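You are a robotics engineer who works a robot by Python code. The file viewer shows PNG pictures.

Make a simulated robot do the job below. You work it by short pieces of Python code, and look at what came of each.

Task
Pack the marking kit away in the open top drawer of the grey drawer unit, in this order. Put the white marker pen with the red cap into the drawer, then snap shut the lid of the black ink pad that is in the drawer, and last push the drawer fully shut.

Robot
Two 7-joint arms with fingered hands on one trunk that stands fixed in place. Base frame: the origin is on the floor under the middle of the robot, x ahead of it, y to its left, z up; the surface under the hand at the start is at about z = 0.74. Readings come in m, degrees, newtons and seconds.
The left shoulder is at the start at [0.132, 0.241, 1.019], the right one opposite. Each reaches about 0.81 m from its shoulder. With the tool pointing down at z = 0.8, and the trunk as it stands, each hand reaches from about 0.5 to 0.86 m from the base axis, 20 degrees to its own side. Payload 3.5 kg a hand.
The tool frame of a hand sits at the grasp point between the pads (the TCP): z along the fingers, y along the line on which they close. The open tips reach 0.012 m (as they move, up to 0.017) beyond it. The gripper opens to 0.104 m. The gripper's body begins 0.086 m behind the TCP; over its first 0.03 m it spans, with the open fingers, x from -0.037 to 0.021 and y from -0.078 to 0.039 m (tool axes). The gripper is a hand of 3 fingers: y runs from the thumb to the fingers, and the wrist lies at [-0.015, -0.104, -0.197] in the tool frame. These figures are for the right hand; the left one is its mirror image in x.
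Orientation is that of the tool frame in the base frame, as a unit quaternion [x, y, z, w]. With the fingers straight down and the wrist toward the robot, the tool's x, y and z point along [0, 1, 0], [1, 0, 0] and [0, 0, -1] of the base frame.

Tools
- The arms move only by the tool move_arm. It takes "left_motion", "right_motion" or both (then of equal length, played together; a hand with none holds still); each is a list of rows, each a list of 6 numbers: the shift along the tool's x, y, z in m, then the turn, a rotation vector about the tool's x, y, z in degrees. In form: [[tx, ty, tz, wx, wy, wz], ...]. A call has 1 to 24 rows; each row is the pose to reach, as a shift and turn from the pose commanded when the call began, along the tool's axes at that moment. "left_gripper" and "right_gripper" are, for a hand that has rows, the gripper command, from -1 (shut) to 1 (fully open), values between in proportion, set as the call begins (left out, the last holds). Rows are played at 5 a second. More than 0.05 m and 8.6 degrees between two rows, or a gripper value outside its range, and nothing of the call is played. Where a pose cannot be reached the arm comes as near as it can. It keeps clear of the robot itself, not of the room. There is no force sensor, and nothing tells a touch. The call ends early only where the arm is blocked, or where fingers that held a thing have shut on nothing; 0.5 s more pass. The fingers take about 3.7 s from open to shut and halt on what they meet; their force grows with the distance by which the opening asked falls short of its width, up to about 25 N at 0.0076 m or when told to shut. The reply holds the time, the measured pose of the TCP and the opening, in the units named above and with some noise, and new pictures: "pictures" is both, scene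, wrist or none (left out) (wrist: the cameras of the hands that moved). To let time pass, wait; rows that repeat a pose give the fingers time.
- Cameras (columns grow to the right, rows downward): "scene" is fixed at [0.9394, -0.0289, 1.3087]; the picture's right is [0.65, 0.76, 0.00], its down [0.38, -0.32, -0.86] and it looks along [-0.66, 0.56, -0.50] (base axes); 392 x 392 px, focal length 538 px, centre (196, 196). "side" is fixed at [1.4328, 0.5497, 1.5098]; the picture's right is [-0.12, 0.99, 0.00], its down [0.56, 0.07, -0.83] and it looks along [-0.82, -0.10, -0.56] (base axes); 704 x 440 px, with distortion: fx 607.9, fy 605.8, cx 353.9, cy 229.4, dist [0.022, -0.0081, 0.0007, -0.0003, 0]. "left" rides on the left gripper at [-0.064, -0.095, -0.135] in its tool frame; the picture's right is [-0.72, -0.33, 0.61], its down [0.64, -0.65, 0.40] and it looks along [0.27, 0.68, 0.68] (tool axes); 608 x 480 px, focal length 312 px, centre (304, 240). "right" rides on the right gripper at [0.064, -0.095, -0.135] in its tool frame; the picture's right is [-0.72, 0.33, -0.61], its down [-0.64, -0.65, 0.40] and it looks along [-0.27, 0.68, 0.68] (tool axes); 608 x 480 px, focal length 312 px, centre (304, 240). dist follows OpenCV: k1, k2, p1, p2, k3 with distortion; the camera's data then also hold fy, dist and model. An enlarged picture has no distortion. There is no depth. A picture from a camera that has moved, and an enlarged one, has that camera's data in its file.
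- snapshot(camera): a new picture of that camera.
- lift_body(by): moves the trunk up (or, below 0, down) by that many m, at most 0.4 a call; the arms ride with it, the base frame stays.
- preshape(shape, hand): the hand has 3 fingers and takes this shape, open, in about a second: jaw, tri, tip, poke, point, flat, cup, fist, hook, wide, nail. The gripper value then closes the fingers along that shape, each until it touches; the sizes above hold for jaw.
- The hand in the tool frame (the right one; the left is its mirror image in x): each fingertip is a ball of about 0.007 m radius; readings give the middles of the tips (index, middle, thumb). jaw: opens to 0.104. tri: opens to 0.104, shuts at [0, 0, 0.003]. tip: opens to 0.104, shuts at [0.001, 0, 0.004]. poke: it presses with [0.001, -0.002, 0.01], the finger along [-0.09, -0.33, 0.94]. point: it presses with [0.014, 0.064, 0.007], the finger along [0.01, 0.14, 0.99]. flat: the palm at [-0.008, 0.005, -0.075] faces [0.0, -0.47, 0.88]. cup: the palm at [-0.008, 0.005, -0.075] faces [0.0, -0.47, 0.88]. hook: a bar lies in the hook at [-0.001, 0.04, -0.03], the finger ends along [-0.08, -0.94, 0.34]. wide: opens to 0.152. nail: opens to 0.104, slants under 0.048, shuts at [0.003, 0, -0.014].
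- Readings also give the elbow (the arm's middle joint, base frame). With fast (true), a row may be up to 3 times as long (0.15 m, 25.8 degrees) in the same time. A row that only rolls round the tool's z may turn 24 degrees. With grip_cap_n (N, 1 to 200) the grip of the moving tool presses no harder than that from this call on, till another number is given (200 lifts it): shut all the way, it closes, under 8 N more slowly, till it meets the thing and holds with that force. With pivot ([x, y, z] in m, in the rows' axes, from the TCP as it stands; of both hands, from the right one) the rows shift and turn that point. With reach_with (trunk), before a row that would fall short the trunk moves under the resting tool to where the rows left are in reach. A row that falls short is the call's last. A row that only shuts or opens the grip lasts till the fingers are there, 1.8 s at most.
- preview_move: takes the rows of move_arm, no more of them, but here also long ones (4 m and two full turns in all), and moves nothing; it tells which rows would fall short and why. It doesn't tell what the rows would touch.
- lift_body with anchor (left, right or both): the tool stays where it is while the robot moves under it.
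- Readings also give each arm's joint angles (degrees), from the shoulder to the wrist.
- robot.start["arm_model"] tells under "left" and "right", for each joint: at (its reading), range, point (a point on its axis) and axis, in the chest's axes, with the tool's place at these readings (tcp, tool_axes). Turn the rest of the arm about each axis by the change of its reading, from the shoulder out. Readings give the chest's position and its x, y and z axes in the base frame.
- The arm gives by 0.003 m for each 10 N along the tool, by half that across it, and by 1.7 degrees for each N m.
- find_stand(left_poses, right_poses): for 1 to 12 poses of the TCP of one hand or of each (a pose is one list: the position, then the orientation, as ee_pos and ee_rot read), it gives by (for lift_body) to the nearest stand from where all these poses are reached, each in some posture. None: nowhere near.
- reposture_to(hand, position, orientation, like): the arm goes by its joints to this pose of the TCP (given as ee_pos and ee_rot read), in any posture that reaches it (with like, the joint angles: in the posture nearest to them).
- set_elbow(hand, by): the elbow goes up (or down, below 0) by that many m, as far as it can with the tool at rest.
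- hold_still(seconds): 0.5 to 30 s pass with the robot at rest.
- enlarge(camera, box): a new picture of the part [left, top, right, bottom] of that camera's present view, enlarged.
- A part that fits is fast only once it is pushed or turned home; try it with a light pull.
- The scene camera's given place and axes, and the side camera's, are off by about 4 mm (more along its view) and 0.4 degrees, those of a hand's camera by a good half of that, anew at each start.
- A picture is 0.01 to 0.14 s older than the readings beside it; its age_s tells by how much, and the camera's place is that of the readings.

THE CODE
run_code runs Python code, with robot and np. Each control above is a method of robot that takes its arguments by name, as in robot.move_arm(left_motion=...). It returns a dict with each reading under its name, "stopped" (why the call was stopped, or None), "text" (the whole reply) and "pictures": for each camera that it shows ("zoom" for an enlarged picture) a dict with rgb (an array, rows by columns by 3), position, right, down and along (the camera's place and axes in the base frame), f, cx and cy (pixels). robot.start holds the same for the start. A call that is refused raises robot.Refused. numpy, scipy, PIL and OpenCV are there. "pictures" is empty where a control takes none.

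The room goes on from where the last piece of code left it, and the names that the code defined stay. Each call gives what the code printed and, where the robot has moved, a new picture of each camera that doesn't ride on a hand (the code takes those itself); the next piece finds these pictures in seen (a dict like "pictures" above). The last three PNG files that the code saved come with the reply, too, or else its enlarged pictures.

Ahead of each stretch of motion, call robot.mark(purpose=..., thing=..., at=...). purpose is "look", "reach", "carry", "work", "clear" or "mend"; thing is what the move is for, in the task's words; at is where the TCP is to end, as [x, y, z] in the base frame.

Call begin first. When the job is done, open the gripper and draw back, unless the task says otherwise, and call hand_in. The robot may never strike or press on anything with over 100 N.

Request:
begin()

```text
The code runs in /workdir/runs/start0.
time: 0.0
left_ee_pos: [0.3609, 0.4371, 0.8474]
left_ee_rot: [0.708, 0.707, -0.001, -0.001]
left_grip_width: 0.1038
left_shape: jaw
left_fingertips: [[-0.0064, 0.0579, 0.0028], [0.0115, 0.059, 0.0041], [0.0, -0.059, 0.0015]]
left_joint angles: [-14.3, 49.2, 66.1, 141.4, 75.4, -95.2, 12.7]
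left_elbow: [0.0464, 0.485, 0.8631]
right_ee_pos: [0.5638, 0.064, 0.9084]
right_ee_rot: [0.707, 0.708, 0.0, 0.0]
right_grip_width: 0.1037
right_shape: jaw
right_fingertips: [[0.0055, 0.0576, 0.0023], [-0.0113, 0.0591, 0.0041], [-0.0008, -0.0583, 0.0015]]
right_joint angles: [95.4, -4.7, -59.2, 91.7, 34.7, -114.0, 69.1]
right_elbow: [0.4264, -0.1919, 0.9666]
trunk travel left (down, up): [-0.119, 0.635]
chest position: [0.1135, -0.0004, 1.0247]
chest axes: [[0.949, 0.0, -0.3153], [0.0, 1.0, 0.0], [0.3153, 0.0, 0.949]]
at 0 s; pictures: scene, side
```

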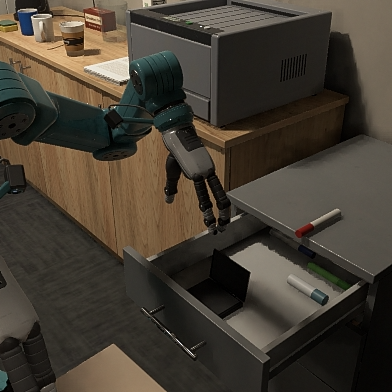

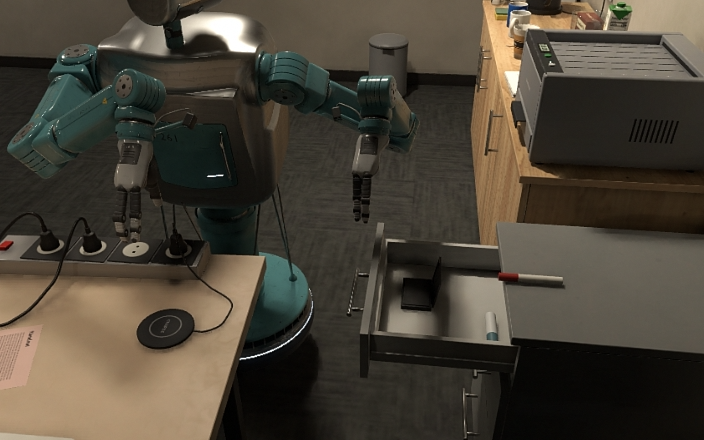

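```python
print(robot.start.keys())
print(robot.start['text'])
print(robot.start['arm_model'])
for k,v in robot.start['pictures'].items():
    print(k,{a:b for a,b in v.items() if a!='rgb'})
from PIL import Image
def save(p,name):
    Image.fromarray(p['rgb']).save(name)
z1=robot.enlarge(camera='scene',box=[170,190,370,390])['pictures']['zoom']; save(z1,'z1.png')
z2=robot.enlarge(camera='side',box=[340,200,580,400])['pictures']['zoom']; save(z2,'z2.png')
l0=robot.snapshot(camera='left')['pictures']['left']; save(l0,'l0.png')
for v in (z1,z2,l0): print(v['rgb'].shape,{a:b for a,b in v.items() if a!='rgb'})
```

```text
dict_keys(['stopped', 'text', 'time', 'left_ee_pos', 'left_ee_rot', 'left_grip_width', 'left_shape', 'left_fingertips', 'left_joint angles', 'left_elbow', 'right_ee_pos', 'right_ee_rot', 'right_grip_width', 'right_shape', 'right_fingertips', 'right_joint angles', 'right_elbow', 'trunk travel left (down, up)', 'chest position', 'chest axes', 'pictures', 'arm_model'])
time: 0.0
left_ee_pos: [0.3609, 0.4371, 0.8474]
left_ee_rot: [0.708, 0.707, -0.001, -0.001]
left_grip_width: 0.1038
left_shape: jaw
left_fingertips: [[-0.0064, 0.0579, 0.0028], [0.0115, 0.059, 0.0041], [0.0, -0.059, 0.0015]]
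left_joint angles: [-14.3, 49.2, 66.1, 141.4, 75.4, -95.2, 12.7]
left_elbow: [0.0464, 0.485, 0.8631]
right_ee_pos: [0.5638, 0.064, 0.9084]
right_ee_rot: [0.707, 0.708, 0.0, 0.0]
right_grip_width: 0.1037
right_shape: jaw
right_fingertips: [[0.0055, 0.0576, 0.0023], [-0.0113, 0.0591, 0.0041], [-0.0008, -0.0583, 0.0015]]
right_joint angles: [95.4, -4.7, -59.2, 91.7, 34.7, -114.0, 69.1]
right_elbow: [0.4264, -0.1919, 0.9666]
trunk travel left (down, up): [-0.119, 0.635]
chest position: [0.1135, -0.0004, 1.0247]
chest axes: [[0.949, 0.0, -0.3153], [0.0, 1.0, 0.0], [0.3153, 0.0, 0.949]]
{'left': {'at': [-14.29, 49.24, 66.08, 141.37, 75.42, -95.16, 12.71], 'range': [[-66.0, 170.0], [-23.0, 147.0], [-147.0, 147.0], [2.0, 144.0], [-164.0, 164.0], [-115.0, 115.0], [-172.0, 172.0]], 'point': [[0.02, 0.1735, 0.0], [0.02, 0.2405, 0.0], [0.0054, 0.3091, -0.0572], [-0.0124, 0.4861, -0.1744], [0.0399, 0.4936, -0.0972], [0.1304, 0.4521, 0.0639], [0.1757, 0.4521, 0.0326]], 'axis': [[0.0, -1.0, 0.0], [0.9691, 0.0, -0.2468], [0.1612, -0.7574, 0.6327], [0.81, -0.2648, -0.5233], [-0.4779, 0.2191, -0.8506], [-0.125, -0.9755, -0.181], [-0.823, 0.0, 0.5681]], 'slides': [False, False, False, False, False, False, False], 'tcp': [0.2917, 0.437, -0.0904], 'tool_axes': [[0.0, 1.0, 0.0], [0.949, 0.0, 0.3154], [0.3154, 0.0, -0.949]]}, 'right': {'at': [95.44, -4.75, -59.25, 91.71, 34.73, -113.96, 69.07], 'range': [[-66.0, 170.0], [-23.0, 147.0], [-147.0, 147.0], [2.0, 144.0], [-164.0, 164.0], [-115.0, 115.0], [-172.0, 172.0]], 'point': [[0.02, -0.1735, 0.0], [0.02, -0.2405, 0.0], [0.1098, -0.233, 0.0085], [0.3158, -0.1909, 0.0429], [0.3309, -0.1118, 0.0905], [0.3027, 0.0498, 0.1851], [0.348, 0.0498, 0.1538]], 'axis': [[0.0, -1.0, 0.0], [0.0948, 0.0, -0.9955], [0.9921, 0.0828, 0.0945], [-0.0393, -0.5096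, 0.8595], [-0.1489, 0.8536, 0.4992], [0.5306, -0.357, 0.7688], [0.823, 0.0, -0.568]], 'slides': [False, False, False, False, False, False, False], 'tcp': [0.464, 0.0649, 0.0308], 'tool_axes': [[-0.0001, 1.0, -0.0002], [0.9489, 0.0002, 0.3154], [0.3154, -0.0001, -0.9489]]}}
scene {'position': array([ 0.9394, -0.0289,  1.3087]), 'right': array([0.6462, 0.7631, 0.    ]), 'down': array([ 0.3834, -0.3246, -0.8647]), 'along': array([-0.6599,  0.5588, -0.5024]), 'f': 538.5, 'cx': 196.0, 'cy': 196.0, 'age_s': 0.036}
right {'position': array([0.4691, 0.1299, 1.0439]), 'right': array([ 0.326 , -0.7186,  0.6143]), 'down': array([-0.6521, -0.6414, -0.4043]), 'along': array([ 0.6845, -0.2687, -0.6776]), 'f': 312.2, 'cx': 304.0, 'cy': 240.0, 'age_s': 0.04}
left {'position': array([0.2677, 0.3716, 0.9829]), 'right': array([-0.3256, -0.7209, -0.6118]), 'down': array([-0.653 ,  0.6394, -0.4059]), 'along': array([ 0.6838,  0.2673, -0.6789]), 'f': 312.2, 'cx': 304.0, 'cy': 240.0, 'age_s': 0.027}
side {'position': array([1.4328, 0.5497, 1.5098]), 'right': array([-0.1239,  0.9923,  0.    ]), 'down': array([ 0.5565,  0.0695, -0.8279]), 'along': array([-0.8216, -0.1026, -0.5608]), 'f': 607.9, 'cx': 353.9, 'cy': 229.4, 'fy': 605.8, 'dist': array([ 0.022 , -0.0081,  0.0007, -0.0003,  0.    ]), 'model': 'radial', 'age_s': 0.027}
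(392, 392, 3) {'position': array([ 0.9394, -0.0289,  1.3087]), 'right': array([0.6462, 0.7631, 0.    ]), 'down': array([ 0.3834, -0.3246, -0.8647]), 'along': array([-0.6599,  0.5588, -0.5024]), 'f': 1055.5, 'cx': 51.0, 'cy': 11.8, 'age_s': 0.036}
(442, 704, 3) {'position': array([1.4328, 0.5497, 1.5098]), 'right': array([-0.1239,  0.9923,  0.    ]), 'down': array([ 0.5565,  0.0695, -0.8279]), 'along': array([-0.8216, -0.1026, -0.5608]), 'f': 1339.9, 'cx': 118.7, 'cy': 64.9, 'age_s': 0.027}
(480, 608, 3) {'position': array([0.2677, 0.3716, 0.9829]), 'right': array([-0.3256, -0.7209, -0.6118]), 'down': array([-0.653 ,  0.6394, -0.4059]), 'along': array([ 0.6838,  0.2673, -0.6789]), 'f': 312.2, 'cx': 304.0, 'cy': 240.0, 'age_s': 0.027}
at 0 s; pictures: z1.png, z2.png, l0.png
```

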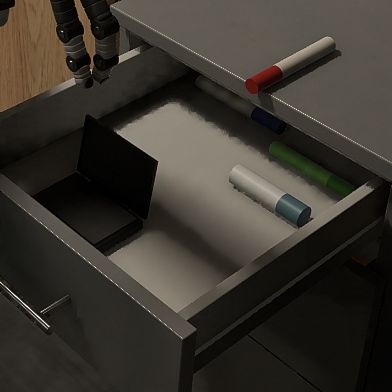

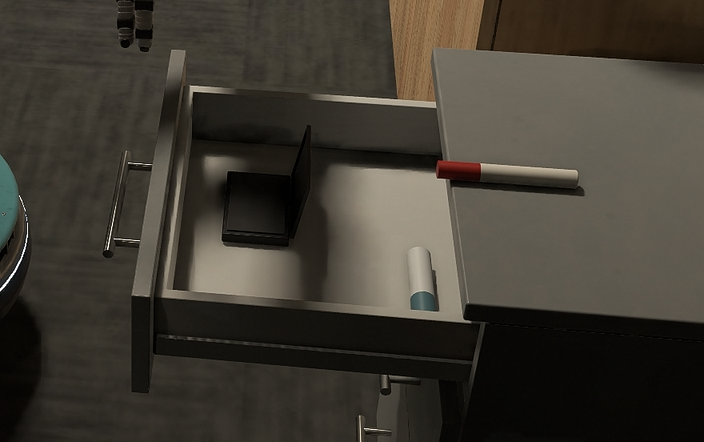

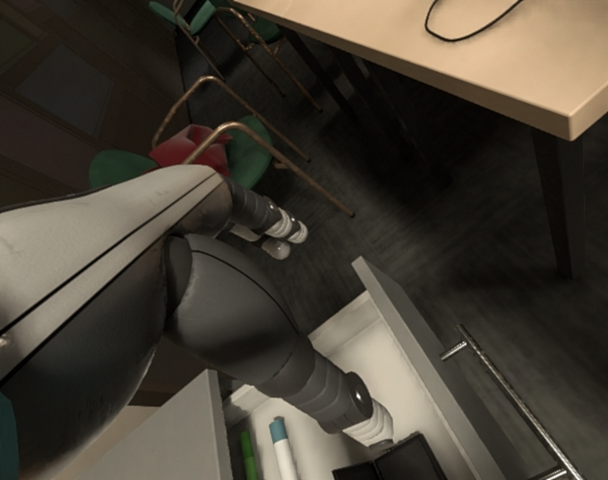

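```python
import cv2
def show(p,name,gamma=1.0,scale=2,grid=True):
    im=p['rgb'].astype(float)/255
    im=(np.clip(im,0,1)**gamma*255).astype(np.uint8)
    im=cv2.resize(im,None,fx=scale,fy=scale,interpolation=cv2.INTER_CUBIC)
    Image.fromarray(im).save(name)
    q=dict(p); q['f']=p['f']*scale; q['cx']=p['cx']*scale; q['cy']=p['cy']*scale
    if 'fy' in p: q['fy']=p['fy']*scale
    q['rgb']=im
    return q
def zoom(cam,box,name,gamma=1.0,scale=2):
    p=robot.enlarge(camera=cam,box=box)['pictures']['zoom']
    return show(p,name,gamma,scale)
A=zoom('scene',[115,200,285,370],'a.png',0.55,2.5)
B=zoom('scene',[250,185,392,327],'b.png',0.7,2.5)
C=zoom('side',[340,215,600,385],'c.png',0.6,2)
for v in (A,B,C): print(v['rgb'].shape,v['f'],v['cx'],v['cy'])
```

```text
(980, 980, 3) 3104.25 467.0 -23.0
(980, 980, 3) 3716.5 -372.75 76.0
(884, 1408, 3) 3152.2 103.8 75.0
at 0 s; pictures: a.png, b.png, c.png
```

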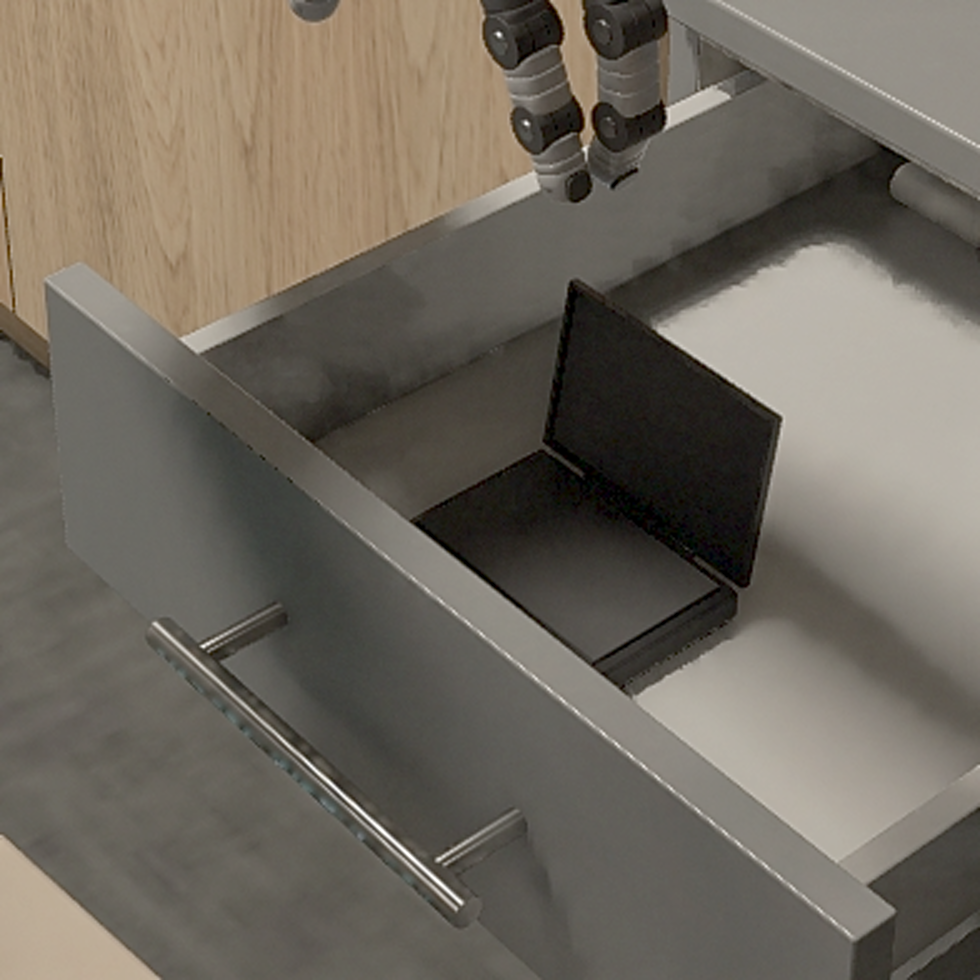

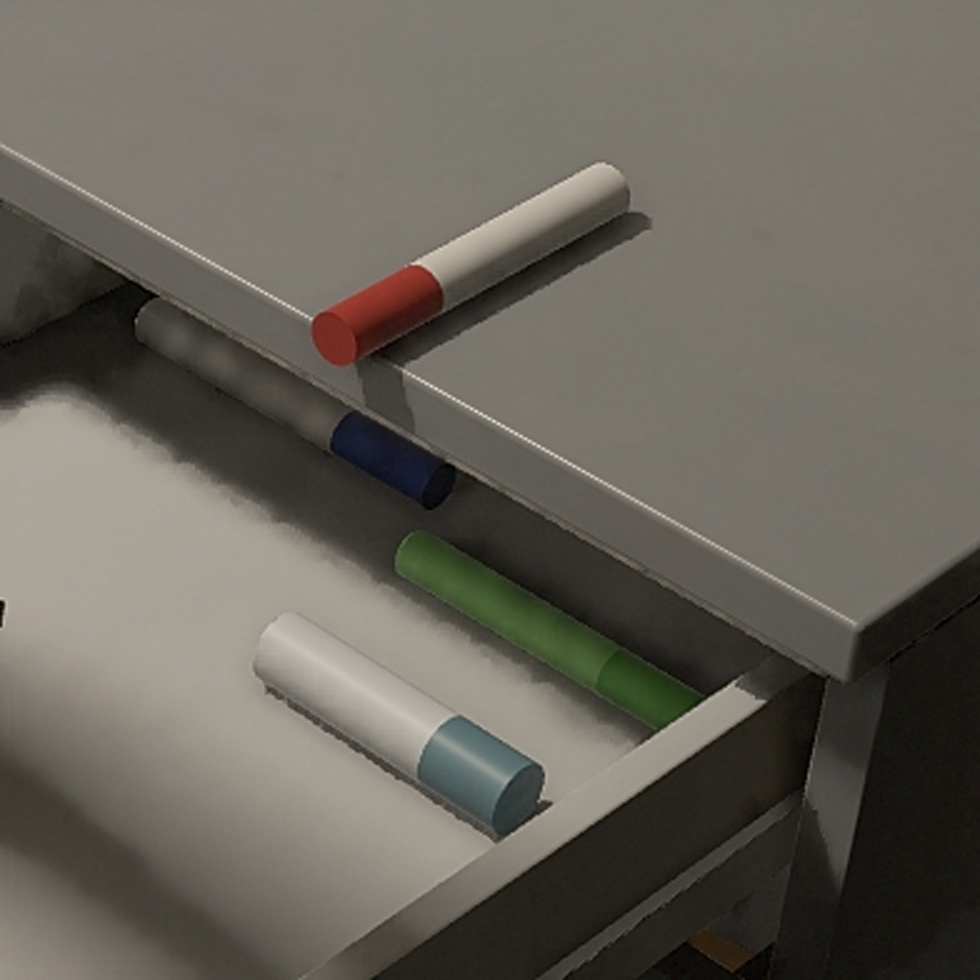

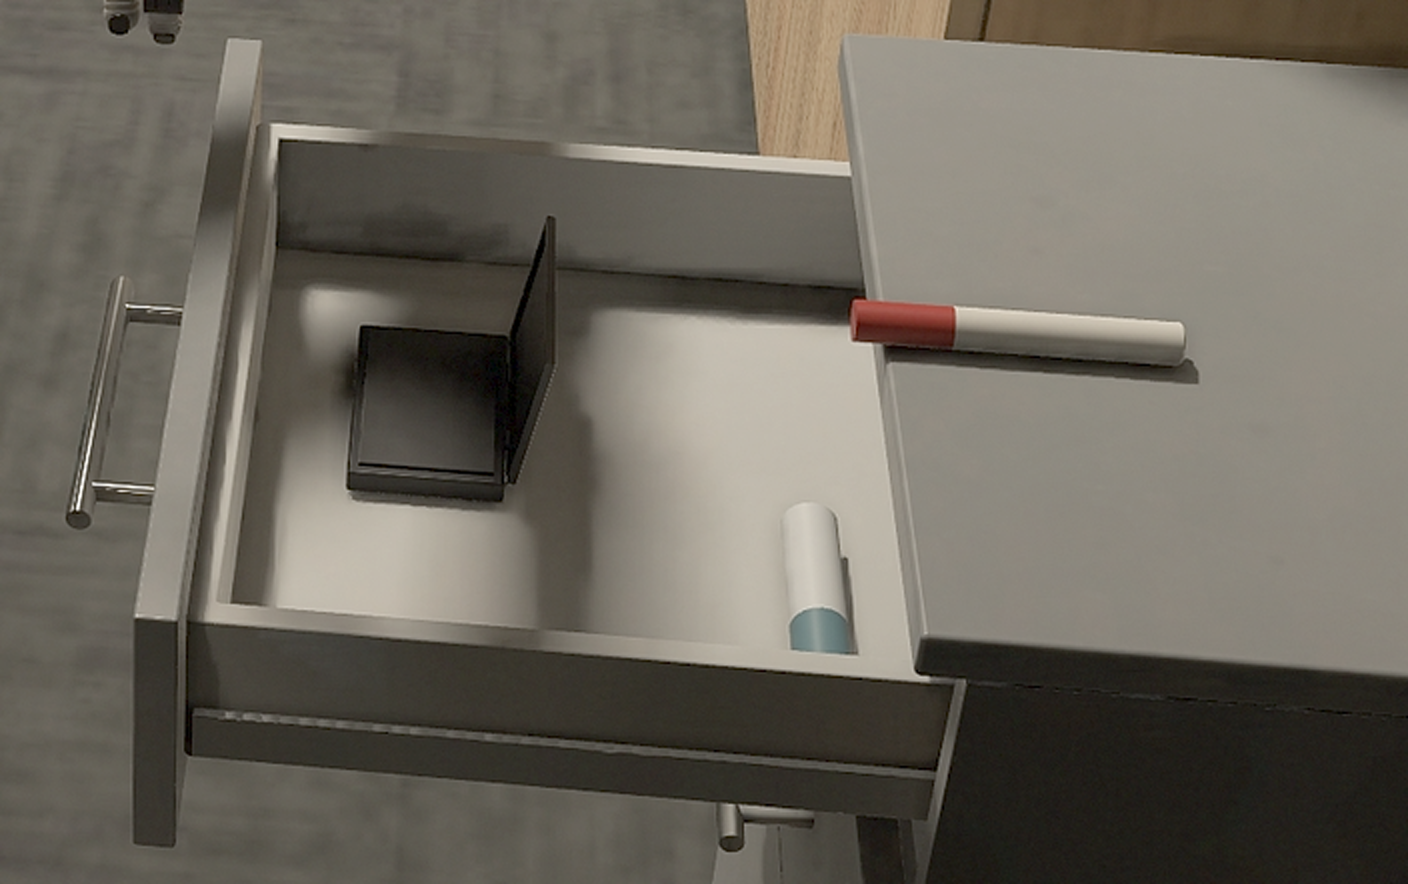

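```python
np.set_printoptions(precision=4,suppress=True)
def ray(p,uv):
    x=(uv[0]-p['cx'])/p['f']; y=(uv[1]-p['cy'])/p.get('fy',p['f'])
    if 'dist' in p:
        K=np.array([[p['f'],0,p['cx']],[0,p['fy'],p['cy']],[0,0,1]])
        x,y=cv2.undistortPoints(np.array([[uv]],float),K,p['dist'])[0,0]
    d=p['along']+x*p['right']+y*p['down']
    return np.array(p['position']),d/np.linalg.norm(d)
def tri(*obs):
    M=np.zeros((3,3));b=np.zeros(3);rs=[ray(p,uv) for p,uv in obs]
    for o,d in rs:
        P=np.eye(3)-np.outer(d,d);M+=P;b+=P@o
    X=np.linalg.solve(M,b)
    return X,[round(float(np.linalg.norm(np.cross(X-o,d))),4) for o,d in rs]
def onz(p,uv,z):
    o,d=ray(p,uv);return o+d*(z-o[2])/d[2]
def proj(p,X):
    v=np.array(X)-p['position'];z=v@p['along']
    return np.array([p['cx']+p['f']*(v@p['right'])/z,p['cy']+p.get('fy',p['f'])*(v@p['down'])/z])
pts={
'cap end':((B,(334,339)),(C,(855,320))),
'marker tail':((B,(612,186)),(C,(1182,344))),
'top corner':((B,(858,627)),(C,(922,636))),
'lid top far':((A,(573,281)),(C,(550,217))),
'lid top near':((A,(780,417)),(C,(553,364))),
'lid bot near':((A,(746,587)),(C,(511,483))),
'base far hinge':((A,(541,450)),(C,(506,337))),
'front far outer':((A,(46,279)),(C,(228,39))),
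'front far inner':((A,(80,263)),(C,(261,40))),
'front near outer':((A,(855,939)),(C,(136,616))),
'front near inner':((A,(893,911)),(C,(179,619))),
'handle near':((A,(466,911)),(C,(78,518))),
'handle far':((A,(158,630)),(C,(122,283))),
'glue end':((B,(276,645)),(C,(809,522))),
'index':((A,(612,165)),(C,(165,29))),
'middle':((A,(566,181)),(C,(121,19))),
}
for k,v in pts.items(): print(k,*tri(*v))
print(tri((A,(855,939)),(C,(136,616)),(l0,(361,257))))
print(tri((A,(893,911)),(C,(179,619)),(l0,(352,263))))
print(tri((A,(466,911)),(C,(78,518)),(l0,(461,328))))
```

```text
cap end [0.3676 0.7329 0.6814] [0.0033, 0.0033]
marker tail [0.3697 0.8656 0.6834] [0.0034, 0.0034]
top corner [0.5428 0.7466 0.6709] [0.0029, 0.0029]
lid top far [0.2462 0.6089 0.6346] [0.0028, 0.0028]
lid top near [0.352  0.611  0.6334] [0.0027, 0.0027]
lid bot near [0.353  0.5977 0.5642] [0.0028, 0.0028]
base far hinge [0.2468 0.5938 0.5629] [0.0025, 0.0025]
front far outer [0.1376 0.4491 0.6496] [0.0024, 0.0024]
front far inner [0.1355 0.4652 0.6485] [0.0027, 0.0027]
front near outer [0.5404 0.45   0.6447] [0.0021, 0.0021]
front near inner [0.5393 0.4666 0.6436] [0.0024, 0.0024]
handle near [0.4189 0.4111 0.5828] [0.0017, 0.0017]
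handle far [0.2564 0.4108 0.5856] [0.0022, 0.0022]
glue end [0.362  0.7288 0.5631] [0.0032, 0.0032]
index [0.4354 0.4482 0.85  ] [0.0018, 0.0018]
middle [0.4357 0.4312 0.8529] [0.0022, 0.0022]
(array([0.5289, 0.451 , 0.6311]), [0.0089, 0.0041, 0.0071])
(array([0.5295, 0.4669, 0.6319]), [0.0082, 0.0039, 0.0072])
(array([0.4014, 0.4111, 0.5656]), [0.0116, 0.0032, 0.0094])
at 0 s; pictures: none, as the robot has not moved
```

```python
from scipy.spatial.transform import Rotation as Rot
def tips(r,h='left'):
    R=Rot.from_quat(r[h+'_ee_rot']);return np.array(r[h+'_ee_pos'])+R.apply(np.array(r[h+'_fingertips']))
def mark(p,Xs,name,col=(255,0,0)):
    im=p['rgb'].copy()
    for X in Xs:
        u=proj(p,X);cv2.drawMarker(im,(int(round(u[0])),int(round(u[1]))),col,cv2.MARKER_CROSS,12,1)
    Image.fromarray(im).save(name)
D=zoom('scene',[155,165,235,245],'d.png',0.6,2)
E=zoom('side',[315,175,411,235],'e.png',0.6,2)
F=zoom('side',[80,195,176,255],'f.png',0.6,2)
tl=tips(robot.start);tr=tips(robot.start,'right')
mark(D,tl,'d.png');mark(E,tl,'e.png');mark(F,tr,'f.png')
print(tl,tr)
print([proj(D,X) for X in tl],[proj(E,X) for X in tl],[proj(F,X) for X in tr])
```

```text
[[0.4188 0.4306 0.8444]
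 [0.4199 0.4485 0.8431]
 [0.3019 0.4372 0.8461]] [[0.6214 0.0696 0.9061]
 [0.6229 0.0528 0.9043]
 [0.5055 0.0631 0.9069]]
[array([491.9247, 637.346 ]), array([580.8541, 606.8157]), array([ 76.6468, 328.8089])] [array([624.4951, 641.9898]), array([753.7945, 663.3333]), array([763.2048, 205.4531])] [array([826.7347, 633.0925]), array([688.6148, 642.8182]), array([1152.6751,  113.0556])]
at 0 s; pictures: d.png, e.png, f.png
```

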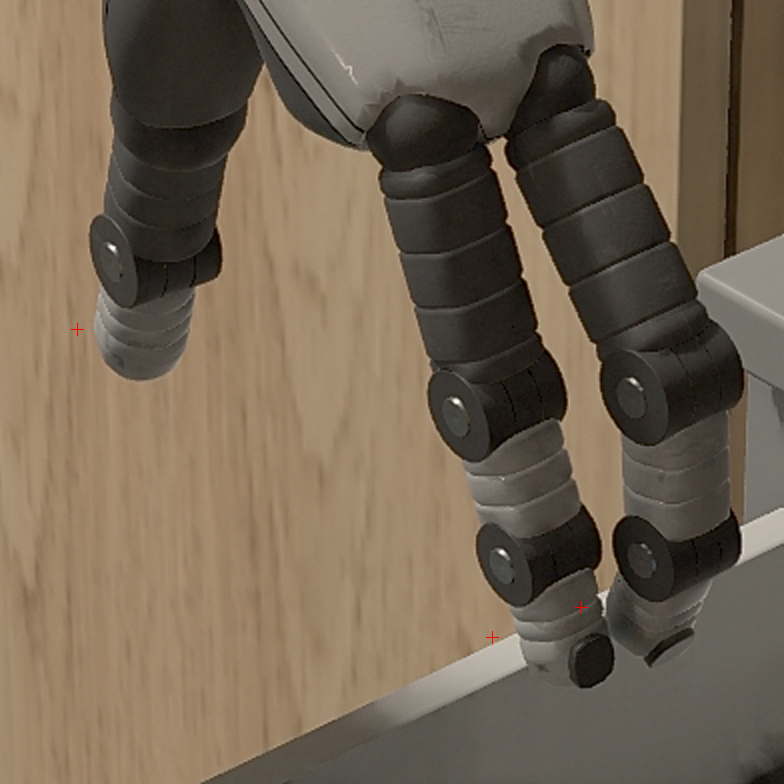

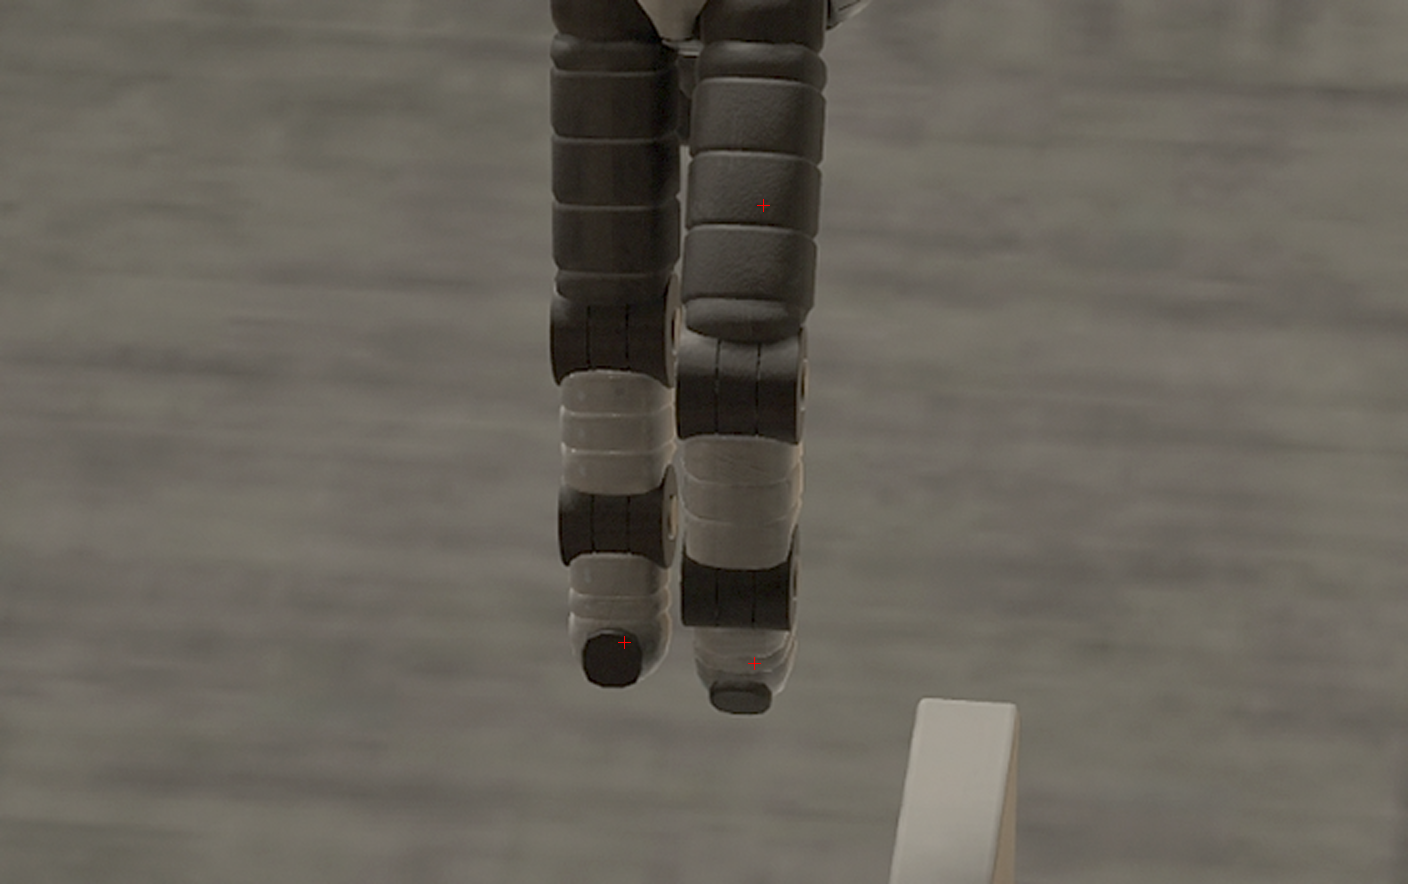

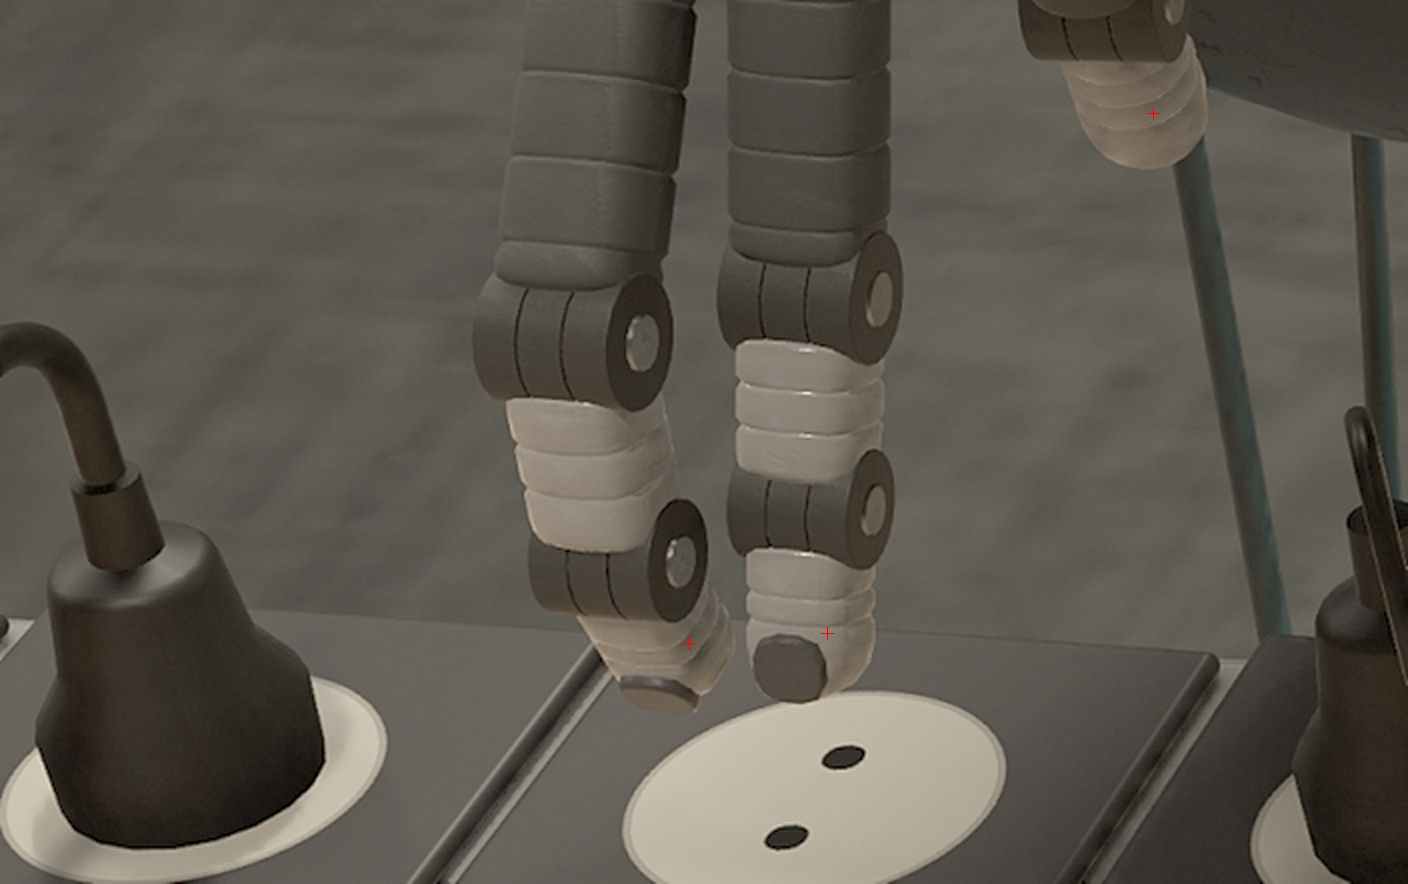

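```python
G=zoom('left',[304,240,608,480],'g.png',0.6,2)
H=zoom('left',[150,330,340,480],'h.png',0.6,2)
I=zoom('left',[230,190,344,280],'i.png',0.6,1.5)
mark(G,tl,'g.png');mark(I,tl,'i.png')
print([proj(I,X) for X in tl],[proj(G,X) for X in tl])
```

```text
[array([509.6841, 344.7413]), array([370.2022, 474.2628]), array([1064.3434, 1802.7591])] [array([-41.1796, -27.6521]), array([-110.915 ,   37.1034]), array([236.1278, 701.2984])]
at 0 s; pictures: h.png, g.png, i.png
```

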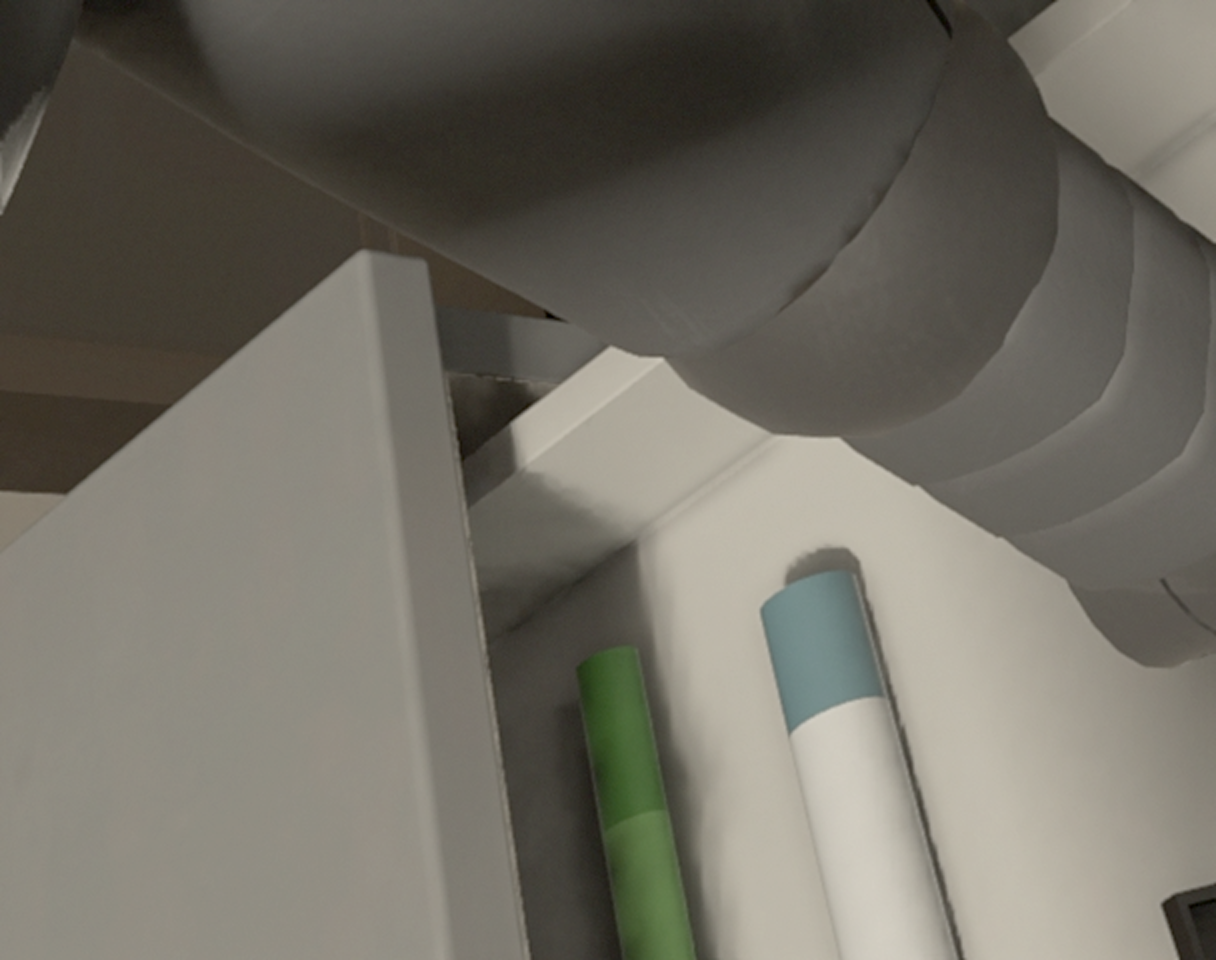

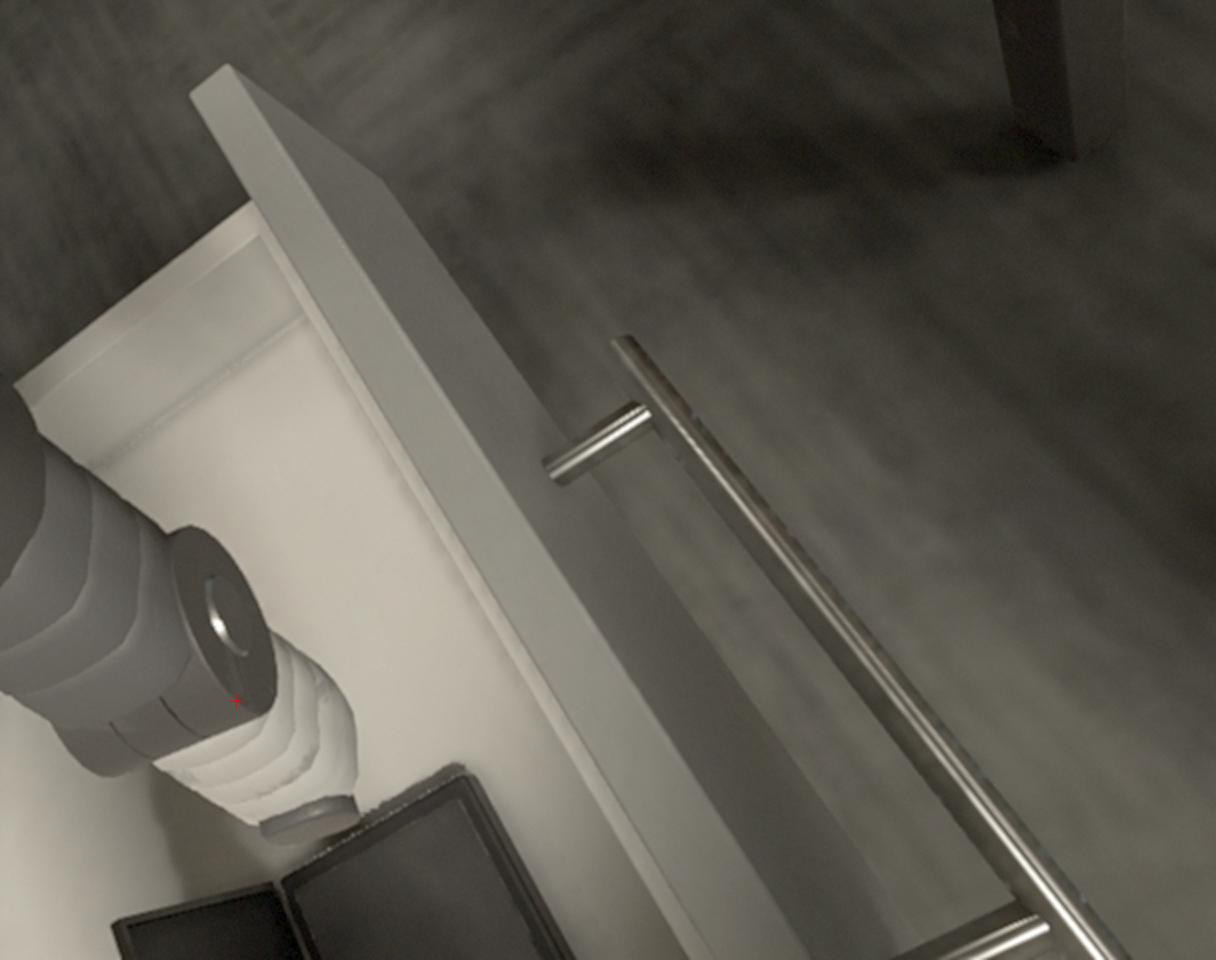

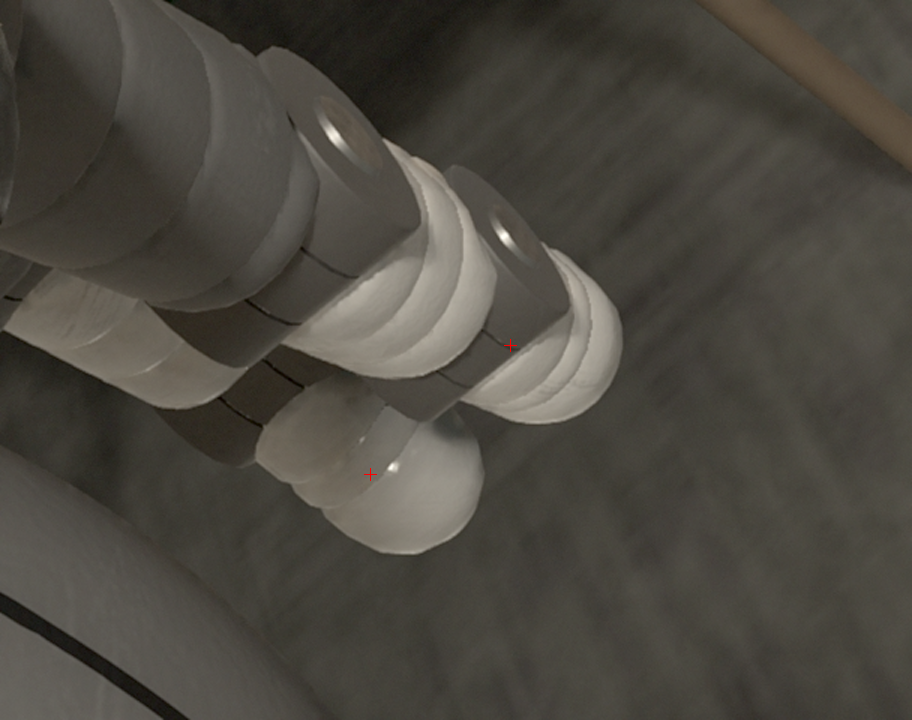

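```python
from scipy.optimize import least_squares
for p,c in ((A,'scene'),(B,'scene'),(D,'scene'),(C,'side'),(E,'side'),(F,'side'),(G,'left'),(H,'left'),(I,'left'),(l0,'left')): p['cam']=c
corr={c:np.zeros(6) for c in ('scene','side','left')}
def fix(p,cr=None):
    c=(cr or corr)[p['cam']]
    M=np.array([p['right'],p['down'],p['along']]).T
    q=dict(p);q['position']=p['position']+M@c[:3]
    M2=M@Rot.from_rotvec(c[3:]).as_matrix()
    q['right'],q['down'],q['along']=M2.T
    return q
known=[(D,(560,648),tl[0],6),(D,(645,620),tl[1],6),(D,(141,338),tl[2],6),(E,(618,634),tl[0],7),(E,(745,655),tl[1],7),
(F,(812,641),tr[0],8),(F,(675,648),tr[1],8),(F,(1143,112),tr[2],8),(I,(540,341),tl[0],8),(I,(402,472),tl[1],8),(G,(280,740),tl[2],25)]
pts={
'cap end':[(B,(334,339),3),(C,(855,320),3)],
'marker tail':[(B,(610,187),4),(C,(1181,344),4)],
'top corner':[(B,(858,627),3),(C,(922,636),3),(H,(364,252),4)],
'lid top far':[(A,(573,281),2),(C,(550,217),2)],
'lid top near':[(A,(780,417),2),(C,(553,364),2),(G,(115,922),3)],
'lid bot near':[(A,(746,587),3),(C,(511,483),3)],
'base far hinge':[(A,(541,450),3),(C,(506,337),3)],
'base near front':[(C,(349,472),4),(G,(465,772),4)],
'front far outer':[(A,(46,279),2),(C,(228,39),2)],
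'front far inner':[(A,(80,263),2),(C,(261,40),2)],
'front near outer':[(A,(855,939),2),(C,(136,616),2),(G,(228,64),2)],
'front near inner':[(A,(893,911),2),(C,(179,619),2),(G,(190,95),2)],
'front near bottom':[(C,(134,844),2),(G,(384,180),2)],
'handle near':[(A,(466,911),3),(C,(78,518),3),(G,(621,341),3)],
'handle far':[(A,(160,632),4),(C,(122,285),4)],
'post near':[(A,(518,823),4),(G,(554,471),4)],
'inner corner near':[(C,(231,603),3),(G,(260,236),3)],
'glue end':[(B,(279,645),6),(C,(809,522),6)],
'top far corner':[(C,(846,35),3),(D,(703,272),5)],
}
names=list(pts)
X0=np.array([tri(*[(p,uv) for p,uv,s in pts[k]])[0] for k in names])
def res(x):
    cr={c:x[6*i:6*i+6] for i,c in enumerate(corr)}
    Xs=x[18:].reshape(-1,3);r=[]
    for c in cr:
        k=0.6 if c=='left' else 1
        r+=list(cr[c]/(k*np.array([.003,.003,.006,.006,.006,.006])))
    for p,uv,X,s in known: r+=list((proj(fix(p,cr),X)-uv)/s)
    for k,X in zip(names,Xs):
        for p,uv,s in pts[k]: r+=list((proj(fix(p,cr),X)-uv)/s)
    g=lambda k:Xs[names.index(k)]
    for a,b in (('front far outer','front near outer'),('front far inner','front near inner'),('top corner','top far corner'),('handle near','handle far'),('lid top far','lid top near')): r.append((g(a)[2]-g(b)[2])/0.0005)
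    return np.array(r)
s=least_squares(res,np.r_[np.zeros(18),X0.ravel()],x_scale=0.01)
corr={c:s.x[6*i:6*i+6] for i,c in enumerate(corr)}
print(corr,s.cost,np.abs(s.fun).max())
P=dict(zip(names,s.x[18:].reshape(-1,3)))
for k,v in P.items(): print(k,v)
```

```text
{'scene': array([-0.0017, -0.0024,  0.0003, -0.001 , -0.0107,  0.0004]), 'side': array([ 0.0002,  0.0006,  0.0021, -0.0003,  0.0005,  0.0039]), 'left': array([-0.0021,  0.0002,  0.0059, -0.0011, -0.0051,  0.0036])} 12.682798646672147 2.087926430788457
cap end [0.3483 0.7369 0.6675]
marker tail [0.3486 0.872  0.6679]
top corner [0.5272 0.7507 0.6579]
lid top far [0.2236 0.6111 0.6192]
lid top near [0.3329 0.6129 0.6192]
lid bot near [0.3334 0.5994 0.5484]
base far hinge [0.2238 0.5956 0.5458]
base near front [0.3325 0.5255 0.5466]
front far outer [0.1107 0.449  0.6331]
front far inner [0.1094 0.4651 0.6327]
front near outer [0.5266 0.4495 0.633 ]
front near inner [0.5262 0.4662 0.6327]
front near bottom [0.5262 0.4489 0.5022]
handle near [0.4021 0.4093 0.5693]
handle far [0.2353 0.4096 0.5693]
post near [0.3826 0.448  0.5673]
inner corner near [0.4838 0.4811 0.6024]
glue end [0.3431 0.7325 0.5475]
top far corner [0.1093 0.7515 0.6579]
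at 0 s; pictures: none, as the robot has not moved
```

```python
Cf,Af,Bf,Gf=fix(C),fix(A),fix(B),fix(G)
def onplane(p,uv,ax,val):
    o,d=ray(p,uv);return o+d*(val-o[ax])/d[ax]
print('pad bottom near',onplane(Cf,(348,489),0,0.333),onplane(Cf,(502,500),0,0.333),onplane(Af,(736,615),0,0.333))
print('far inner top',onz(Cf,(279,140),0.6024)); xw=onz(Cf,(279,140),0.6024)[0]
print('far floor',onplane(Cf,(277,247),0,xw),onplane(Cf,(700,279),0,xw),onplane(Af,(450,367),0,xw))
print('marker dia',(355-311)/C['f']*((P['marker tail']-Cf['position'])@Cf['along']),(346-302)/C['f']*((P['cap end']-Cf['position'])@Cf['along']))
print('carcass front',onplane(Cf,(964,685),0,0.525),onplane(Bf,(888,665),0,0.525), onplane(Bf,(848,681),0,0.527))
R0=Rot.from_matrix(np.array([[0,1,0],[1,0,0],[0,0,-1.]]).T)
def ori(tilt=0,yaw=0,pitch=0):
    # pitch about tool x, yaw about base z, then tilt about base x (fingers toward +y)
    return Rot.from_euler('x',tilt,degrees=True)*Rot.from_euler('z',yaw,degrees=True)*Rot.from_euler('y',-pitch,degrees=True)*R0
cmd=[np.array(robot.start['left_ee_pos']),R0]
def rows_of(poses,base=None):
    p0,Rb=base or cmd
    return [[float(v) for v in np.r_[Rb.inv().apply(np.array(p)-p0),(Rb.inv()*R).as_rotvec(degrees=True)]] for p,R in poses]
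for t in (0,6,10,15):
    R=ori(t)
    r=robot.preview_move(left_motion=rows_of([((0.3485,0.80,0.73),R),((0.3485,0.802,0.674),R),((0.3485,0.79,0.72),R),((0.41,0.62,0.70),R),((0.41,0.62,0.55),R)]))
    print(t,r['text'])
print(robot.find_stand(left_poses=[[0.3485,0.802,0.674,*R0.as_quat()]])['text'])
```

```text
pad bottom near [0.333  0.5256 0.5369] [0.333  0.596  0.5376] [0.333  0.5953 0.5369]
far inner top [0.1522 0.4783 0.6024]
far floor [0.1522 0.4791 0.5358] [0.1522 0.6919 0.5346] [0.1522 0.6087 0.538 ]
marker dia 0.01853620567117623 0.018735767147015272
carcass front [0.525  0.7699 0.6318] [0.525  0.7762 0.6296] [0.527  0.7516 0.6381]
0 left hand would fall short: row 1, 2 (row 1: the arm is stretched; short by 0.01 m and 0.0 degrees; another posture of the arm reaches the last pose; with reach_with the robot looks for a place from which the rows are in reach)
left fingertips at the last pose, as now bent (base frame): [[0.469, 0.614, 0.547], [0.47, 0.631, 0.546], [0.352, 0.62, 0.548]]
6 left hand would fall short: row 2 (row 2: the arm is stretched; short by 0.006 m and 0.0 degrees; another posture of the arm reaches the last pose; with reach_with the robot looks for a place from which the rows are in reach)
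left fingertips at the last pose, as now bent (base frame): [[0.469, 0.614, 0.546], [0.47, 0.631, 0.547], [0.352, 0.62, 0.548]]
10 every row is in reach
left fingertips at the last pose, as now bent (base frame): [[0.469, 0.614, 0.546], [0.47, 0.631, 0.548], [0.352, 0.62, 0.548]]
15 every row is in reach
left fingertips at the last pose, as now bent (base frame): [[0.469, 0.615, 0.546], [0.47, 0.632, 0.549], [0.352, 0.62, 0.548]]
by: None
at 0 s; pictures: scene, side
```

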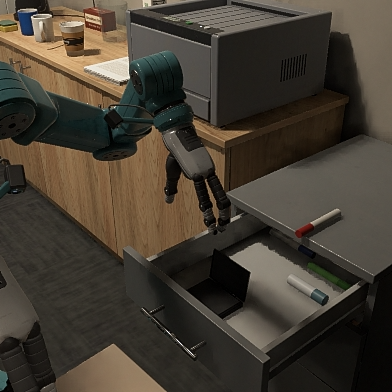

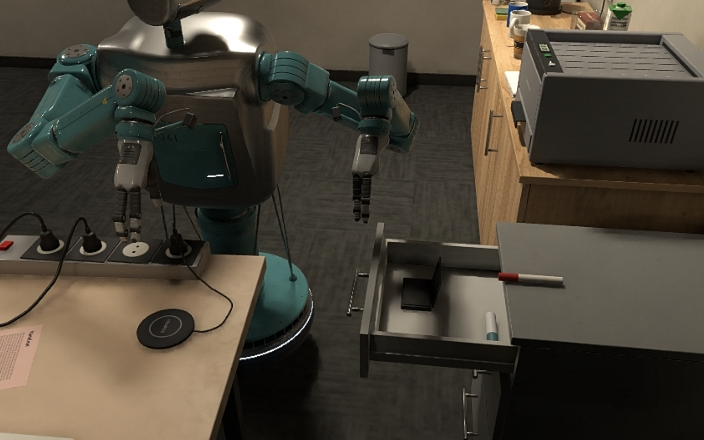

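```python
from scipy.spatial.transform import Slerp
from math import comb
def ease(n,a=0.25):
    t=np.linspace(0,1,401);v=np.minimum(1,np.minimum(t,1-t)/a)+0.05
    s=np.r_[0,np.cumsum((v[1:]+v[:-1])/2)];s/=s[-1]
    return np.interp(np.arange(1,n+1)/n,t,s)
def curve(ctrl,R1,n,base=None,a=0.25):
    p0,Rb=base or cmd
    c=np.array([p0]+[np.array(x,float) for x in ctrl]);k=len(c)-1
    u=np.linspace(0,1,300)[:,None]
    B_=sum(comb(k,i)*u**i*(1-u)**(k-i)*c[i] for i in range(k+1))
    L=np.r_[0,np.cumsum(np.linalg.norm(np.diff(B_,axis=0),axis=1))]+np.arange(300)*1e-12
    sl=Slerp([0,1],Rot.concatenate([Rb,R1]))
    return [(np.array([np.interp(s*L[-1],L,B_[:,j]) for j in range(3)]),sl(min(s,1))) for s in ease(n,a)]
def go(poses,**kw):
    global last
    r=robot.move_arm(left_motion=rows_of(poses),**kw);last=r
    p,R=poses[-1]
    cmd[0]=np.array(p,float);cmd[1]=R
    print('stopped',r['stopped'],'err',np.array(r['left_ee_pos'])-cmd[0],(Rot.from_quat(r['left_ee_rot'])*R.inv()).as_rotvec(degrees=True))
    print('\n'.join(l for l in r['text'].split('\n') if not l.startswith('right_')))
    return r
Rg=ori(12)
path=curve([(0.352,0.70,0.80),(0.3485,0.785,0.76),(0.3485,0.797,0.708)],Rg,13)
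print(robot.preview_move(left_motion=rows_of(path))['text'])
robot.mark(purpose='reach',thing='white marker pen with the red cap',at=[0.3485,0.800,0.673])
r=go(path,left_gripper=-0.25,pictures='wrist')
tl=tips(r);print(tl)
def zf(cam,box,name,gamma=0.7,scale=2):
    p=zoom(cam,box,name,gamma,scale);p['cam']=cam;return fix(p)
def zat(cam,X,half,name,gamma=0.7,scale=2):
    b=dict(robot.snapshot(camera=cam)['pictures'][cam]);b['cam']=cam;u=proj(fix(b),X);h,w=b['rgb'].shape[:2]
    hx=half*w/h;x0=int(np.clip(u[0]-hx,0,w-2*hx));y0=int(np.clip(u[1]-half,0,h-2*half))
    return zf(cam,[x0,y0,int(x0+2*hx),int(y0+2*half)],name,gamma,scale)
M=[P['cap end'],P['marker tail']]
w=show(r['pictures']['left'],'w.png',0.7,2);w['cam']='left';w=fix(w);mark(w,list(tl)+M,'w.png',(0,255,0))
a=zat('scene',(0.3485,0.80,0.69),40,'a.png');mark(a,list(tl)+M,'a.png',(0,255,0))
c=zat('side',(0.3485,0.80,0.69),36,'c.png');mark(c,list(tl)+M,'c.png',(0,255,0))
```

```text
every row is in reach
left fingertips at the last pose, as now bent (base frame): [[0.407, 0.792, 0.704], [0.408, 0.808, 0.706], [0.29, 0.797, 0.706]]
stopped None err [ 0.0008 -0.0002 -0.0014] [-0.2322  0.089  -0.0721]
time: 3.0
left_ee_pos: [0.3493, 0.7968, 0.7066]
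left_ee_rot: [0.704, 0.703, 0.072, -0.073]
left_grip_width: 0.0393
left_shape: jaw
left_fingertips: [[-0.0064, 0.0267, 0.004], [0.0108, 0.0261, 0.0045], [0.0005, -0.0285, 0.0027]]
left_joint angles: [3.0, 64.2, 48.9, 46.4, 78.8, -66.5, -68.6]
left_elbow: [0.1209, 0.5221, 0.9087]
left joints allow a turn about the tool's z of: [10.0, -160.0]
trunk travel left (down, up): [-0.119, 0.635]
chest position: [0.1135, -0.0004, 1.0247]
chest axes: [[0.949, 0.0, -0.3153], [0.0, 1.0, 0.0], [0.3153, 0.0, 0.949]]
[[0.376  0.7913 0.7013]
 [0.3754 0.8083 0.7044]
 [0.3208 0.7979 0.7041]]
at 3 s; pictures: scene, side, w.png, a.png, c.png
```

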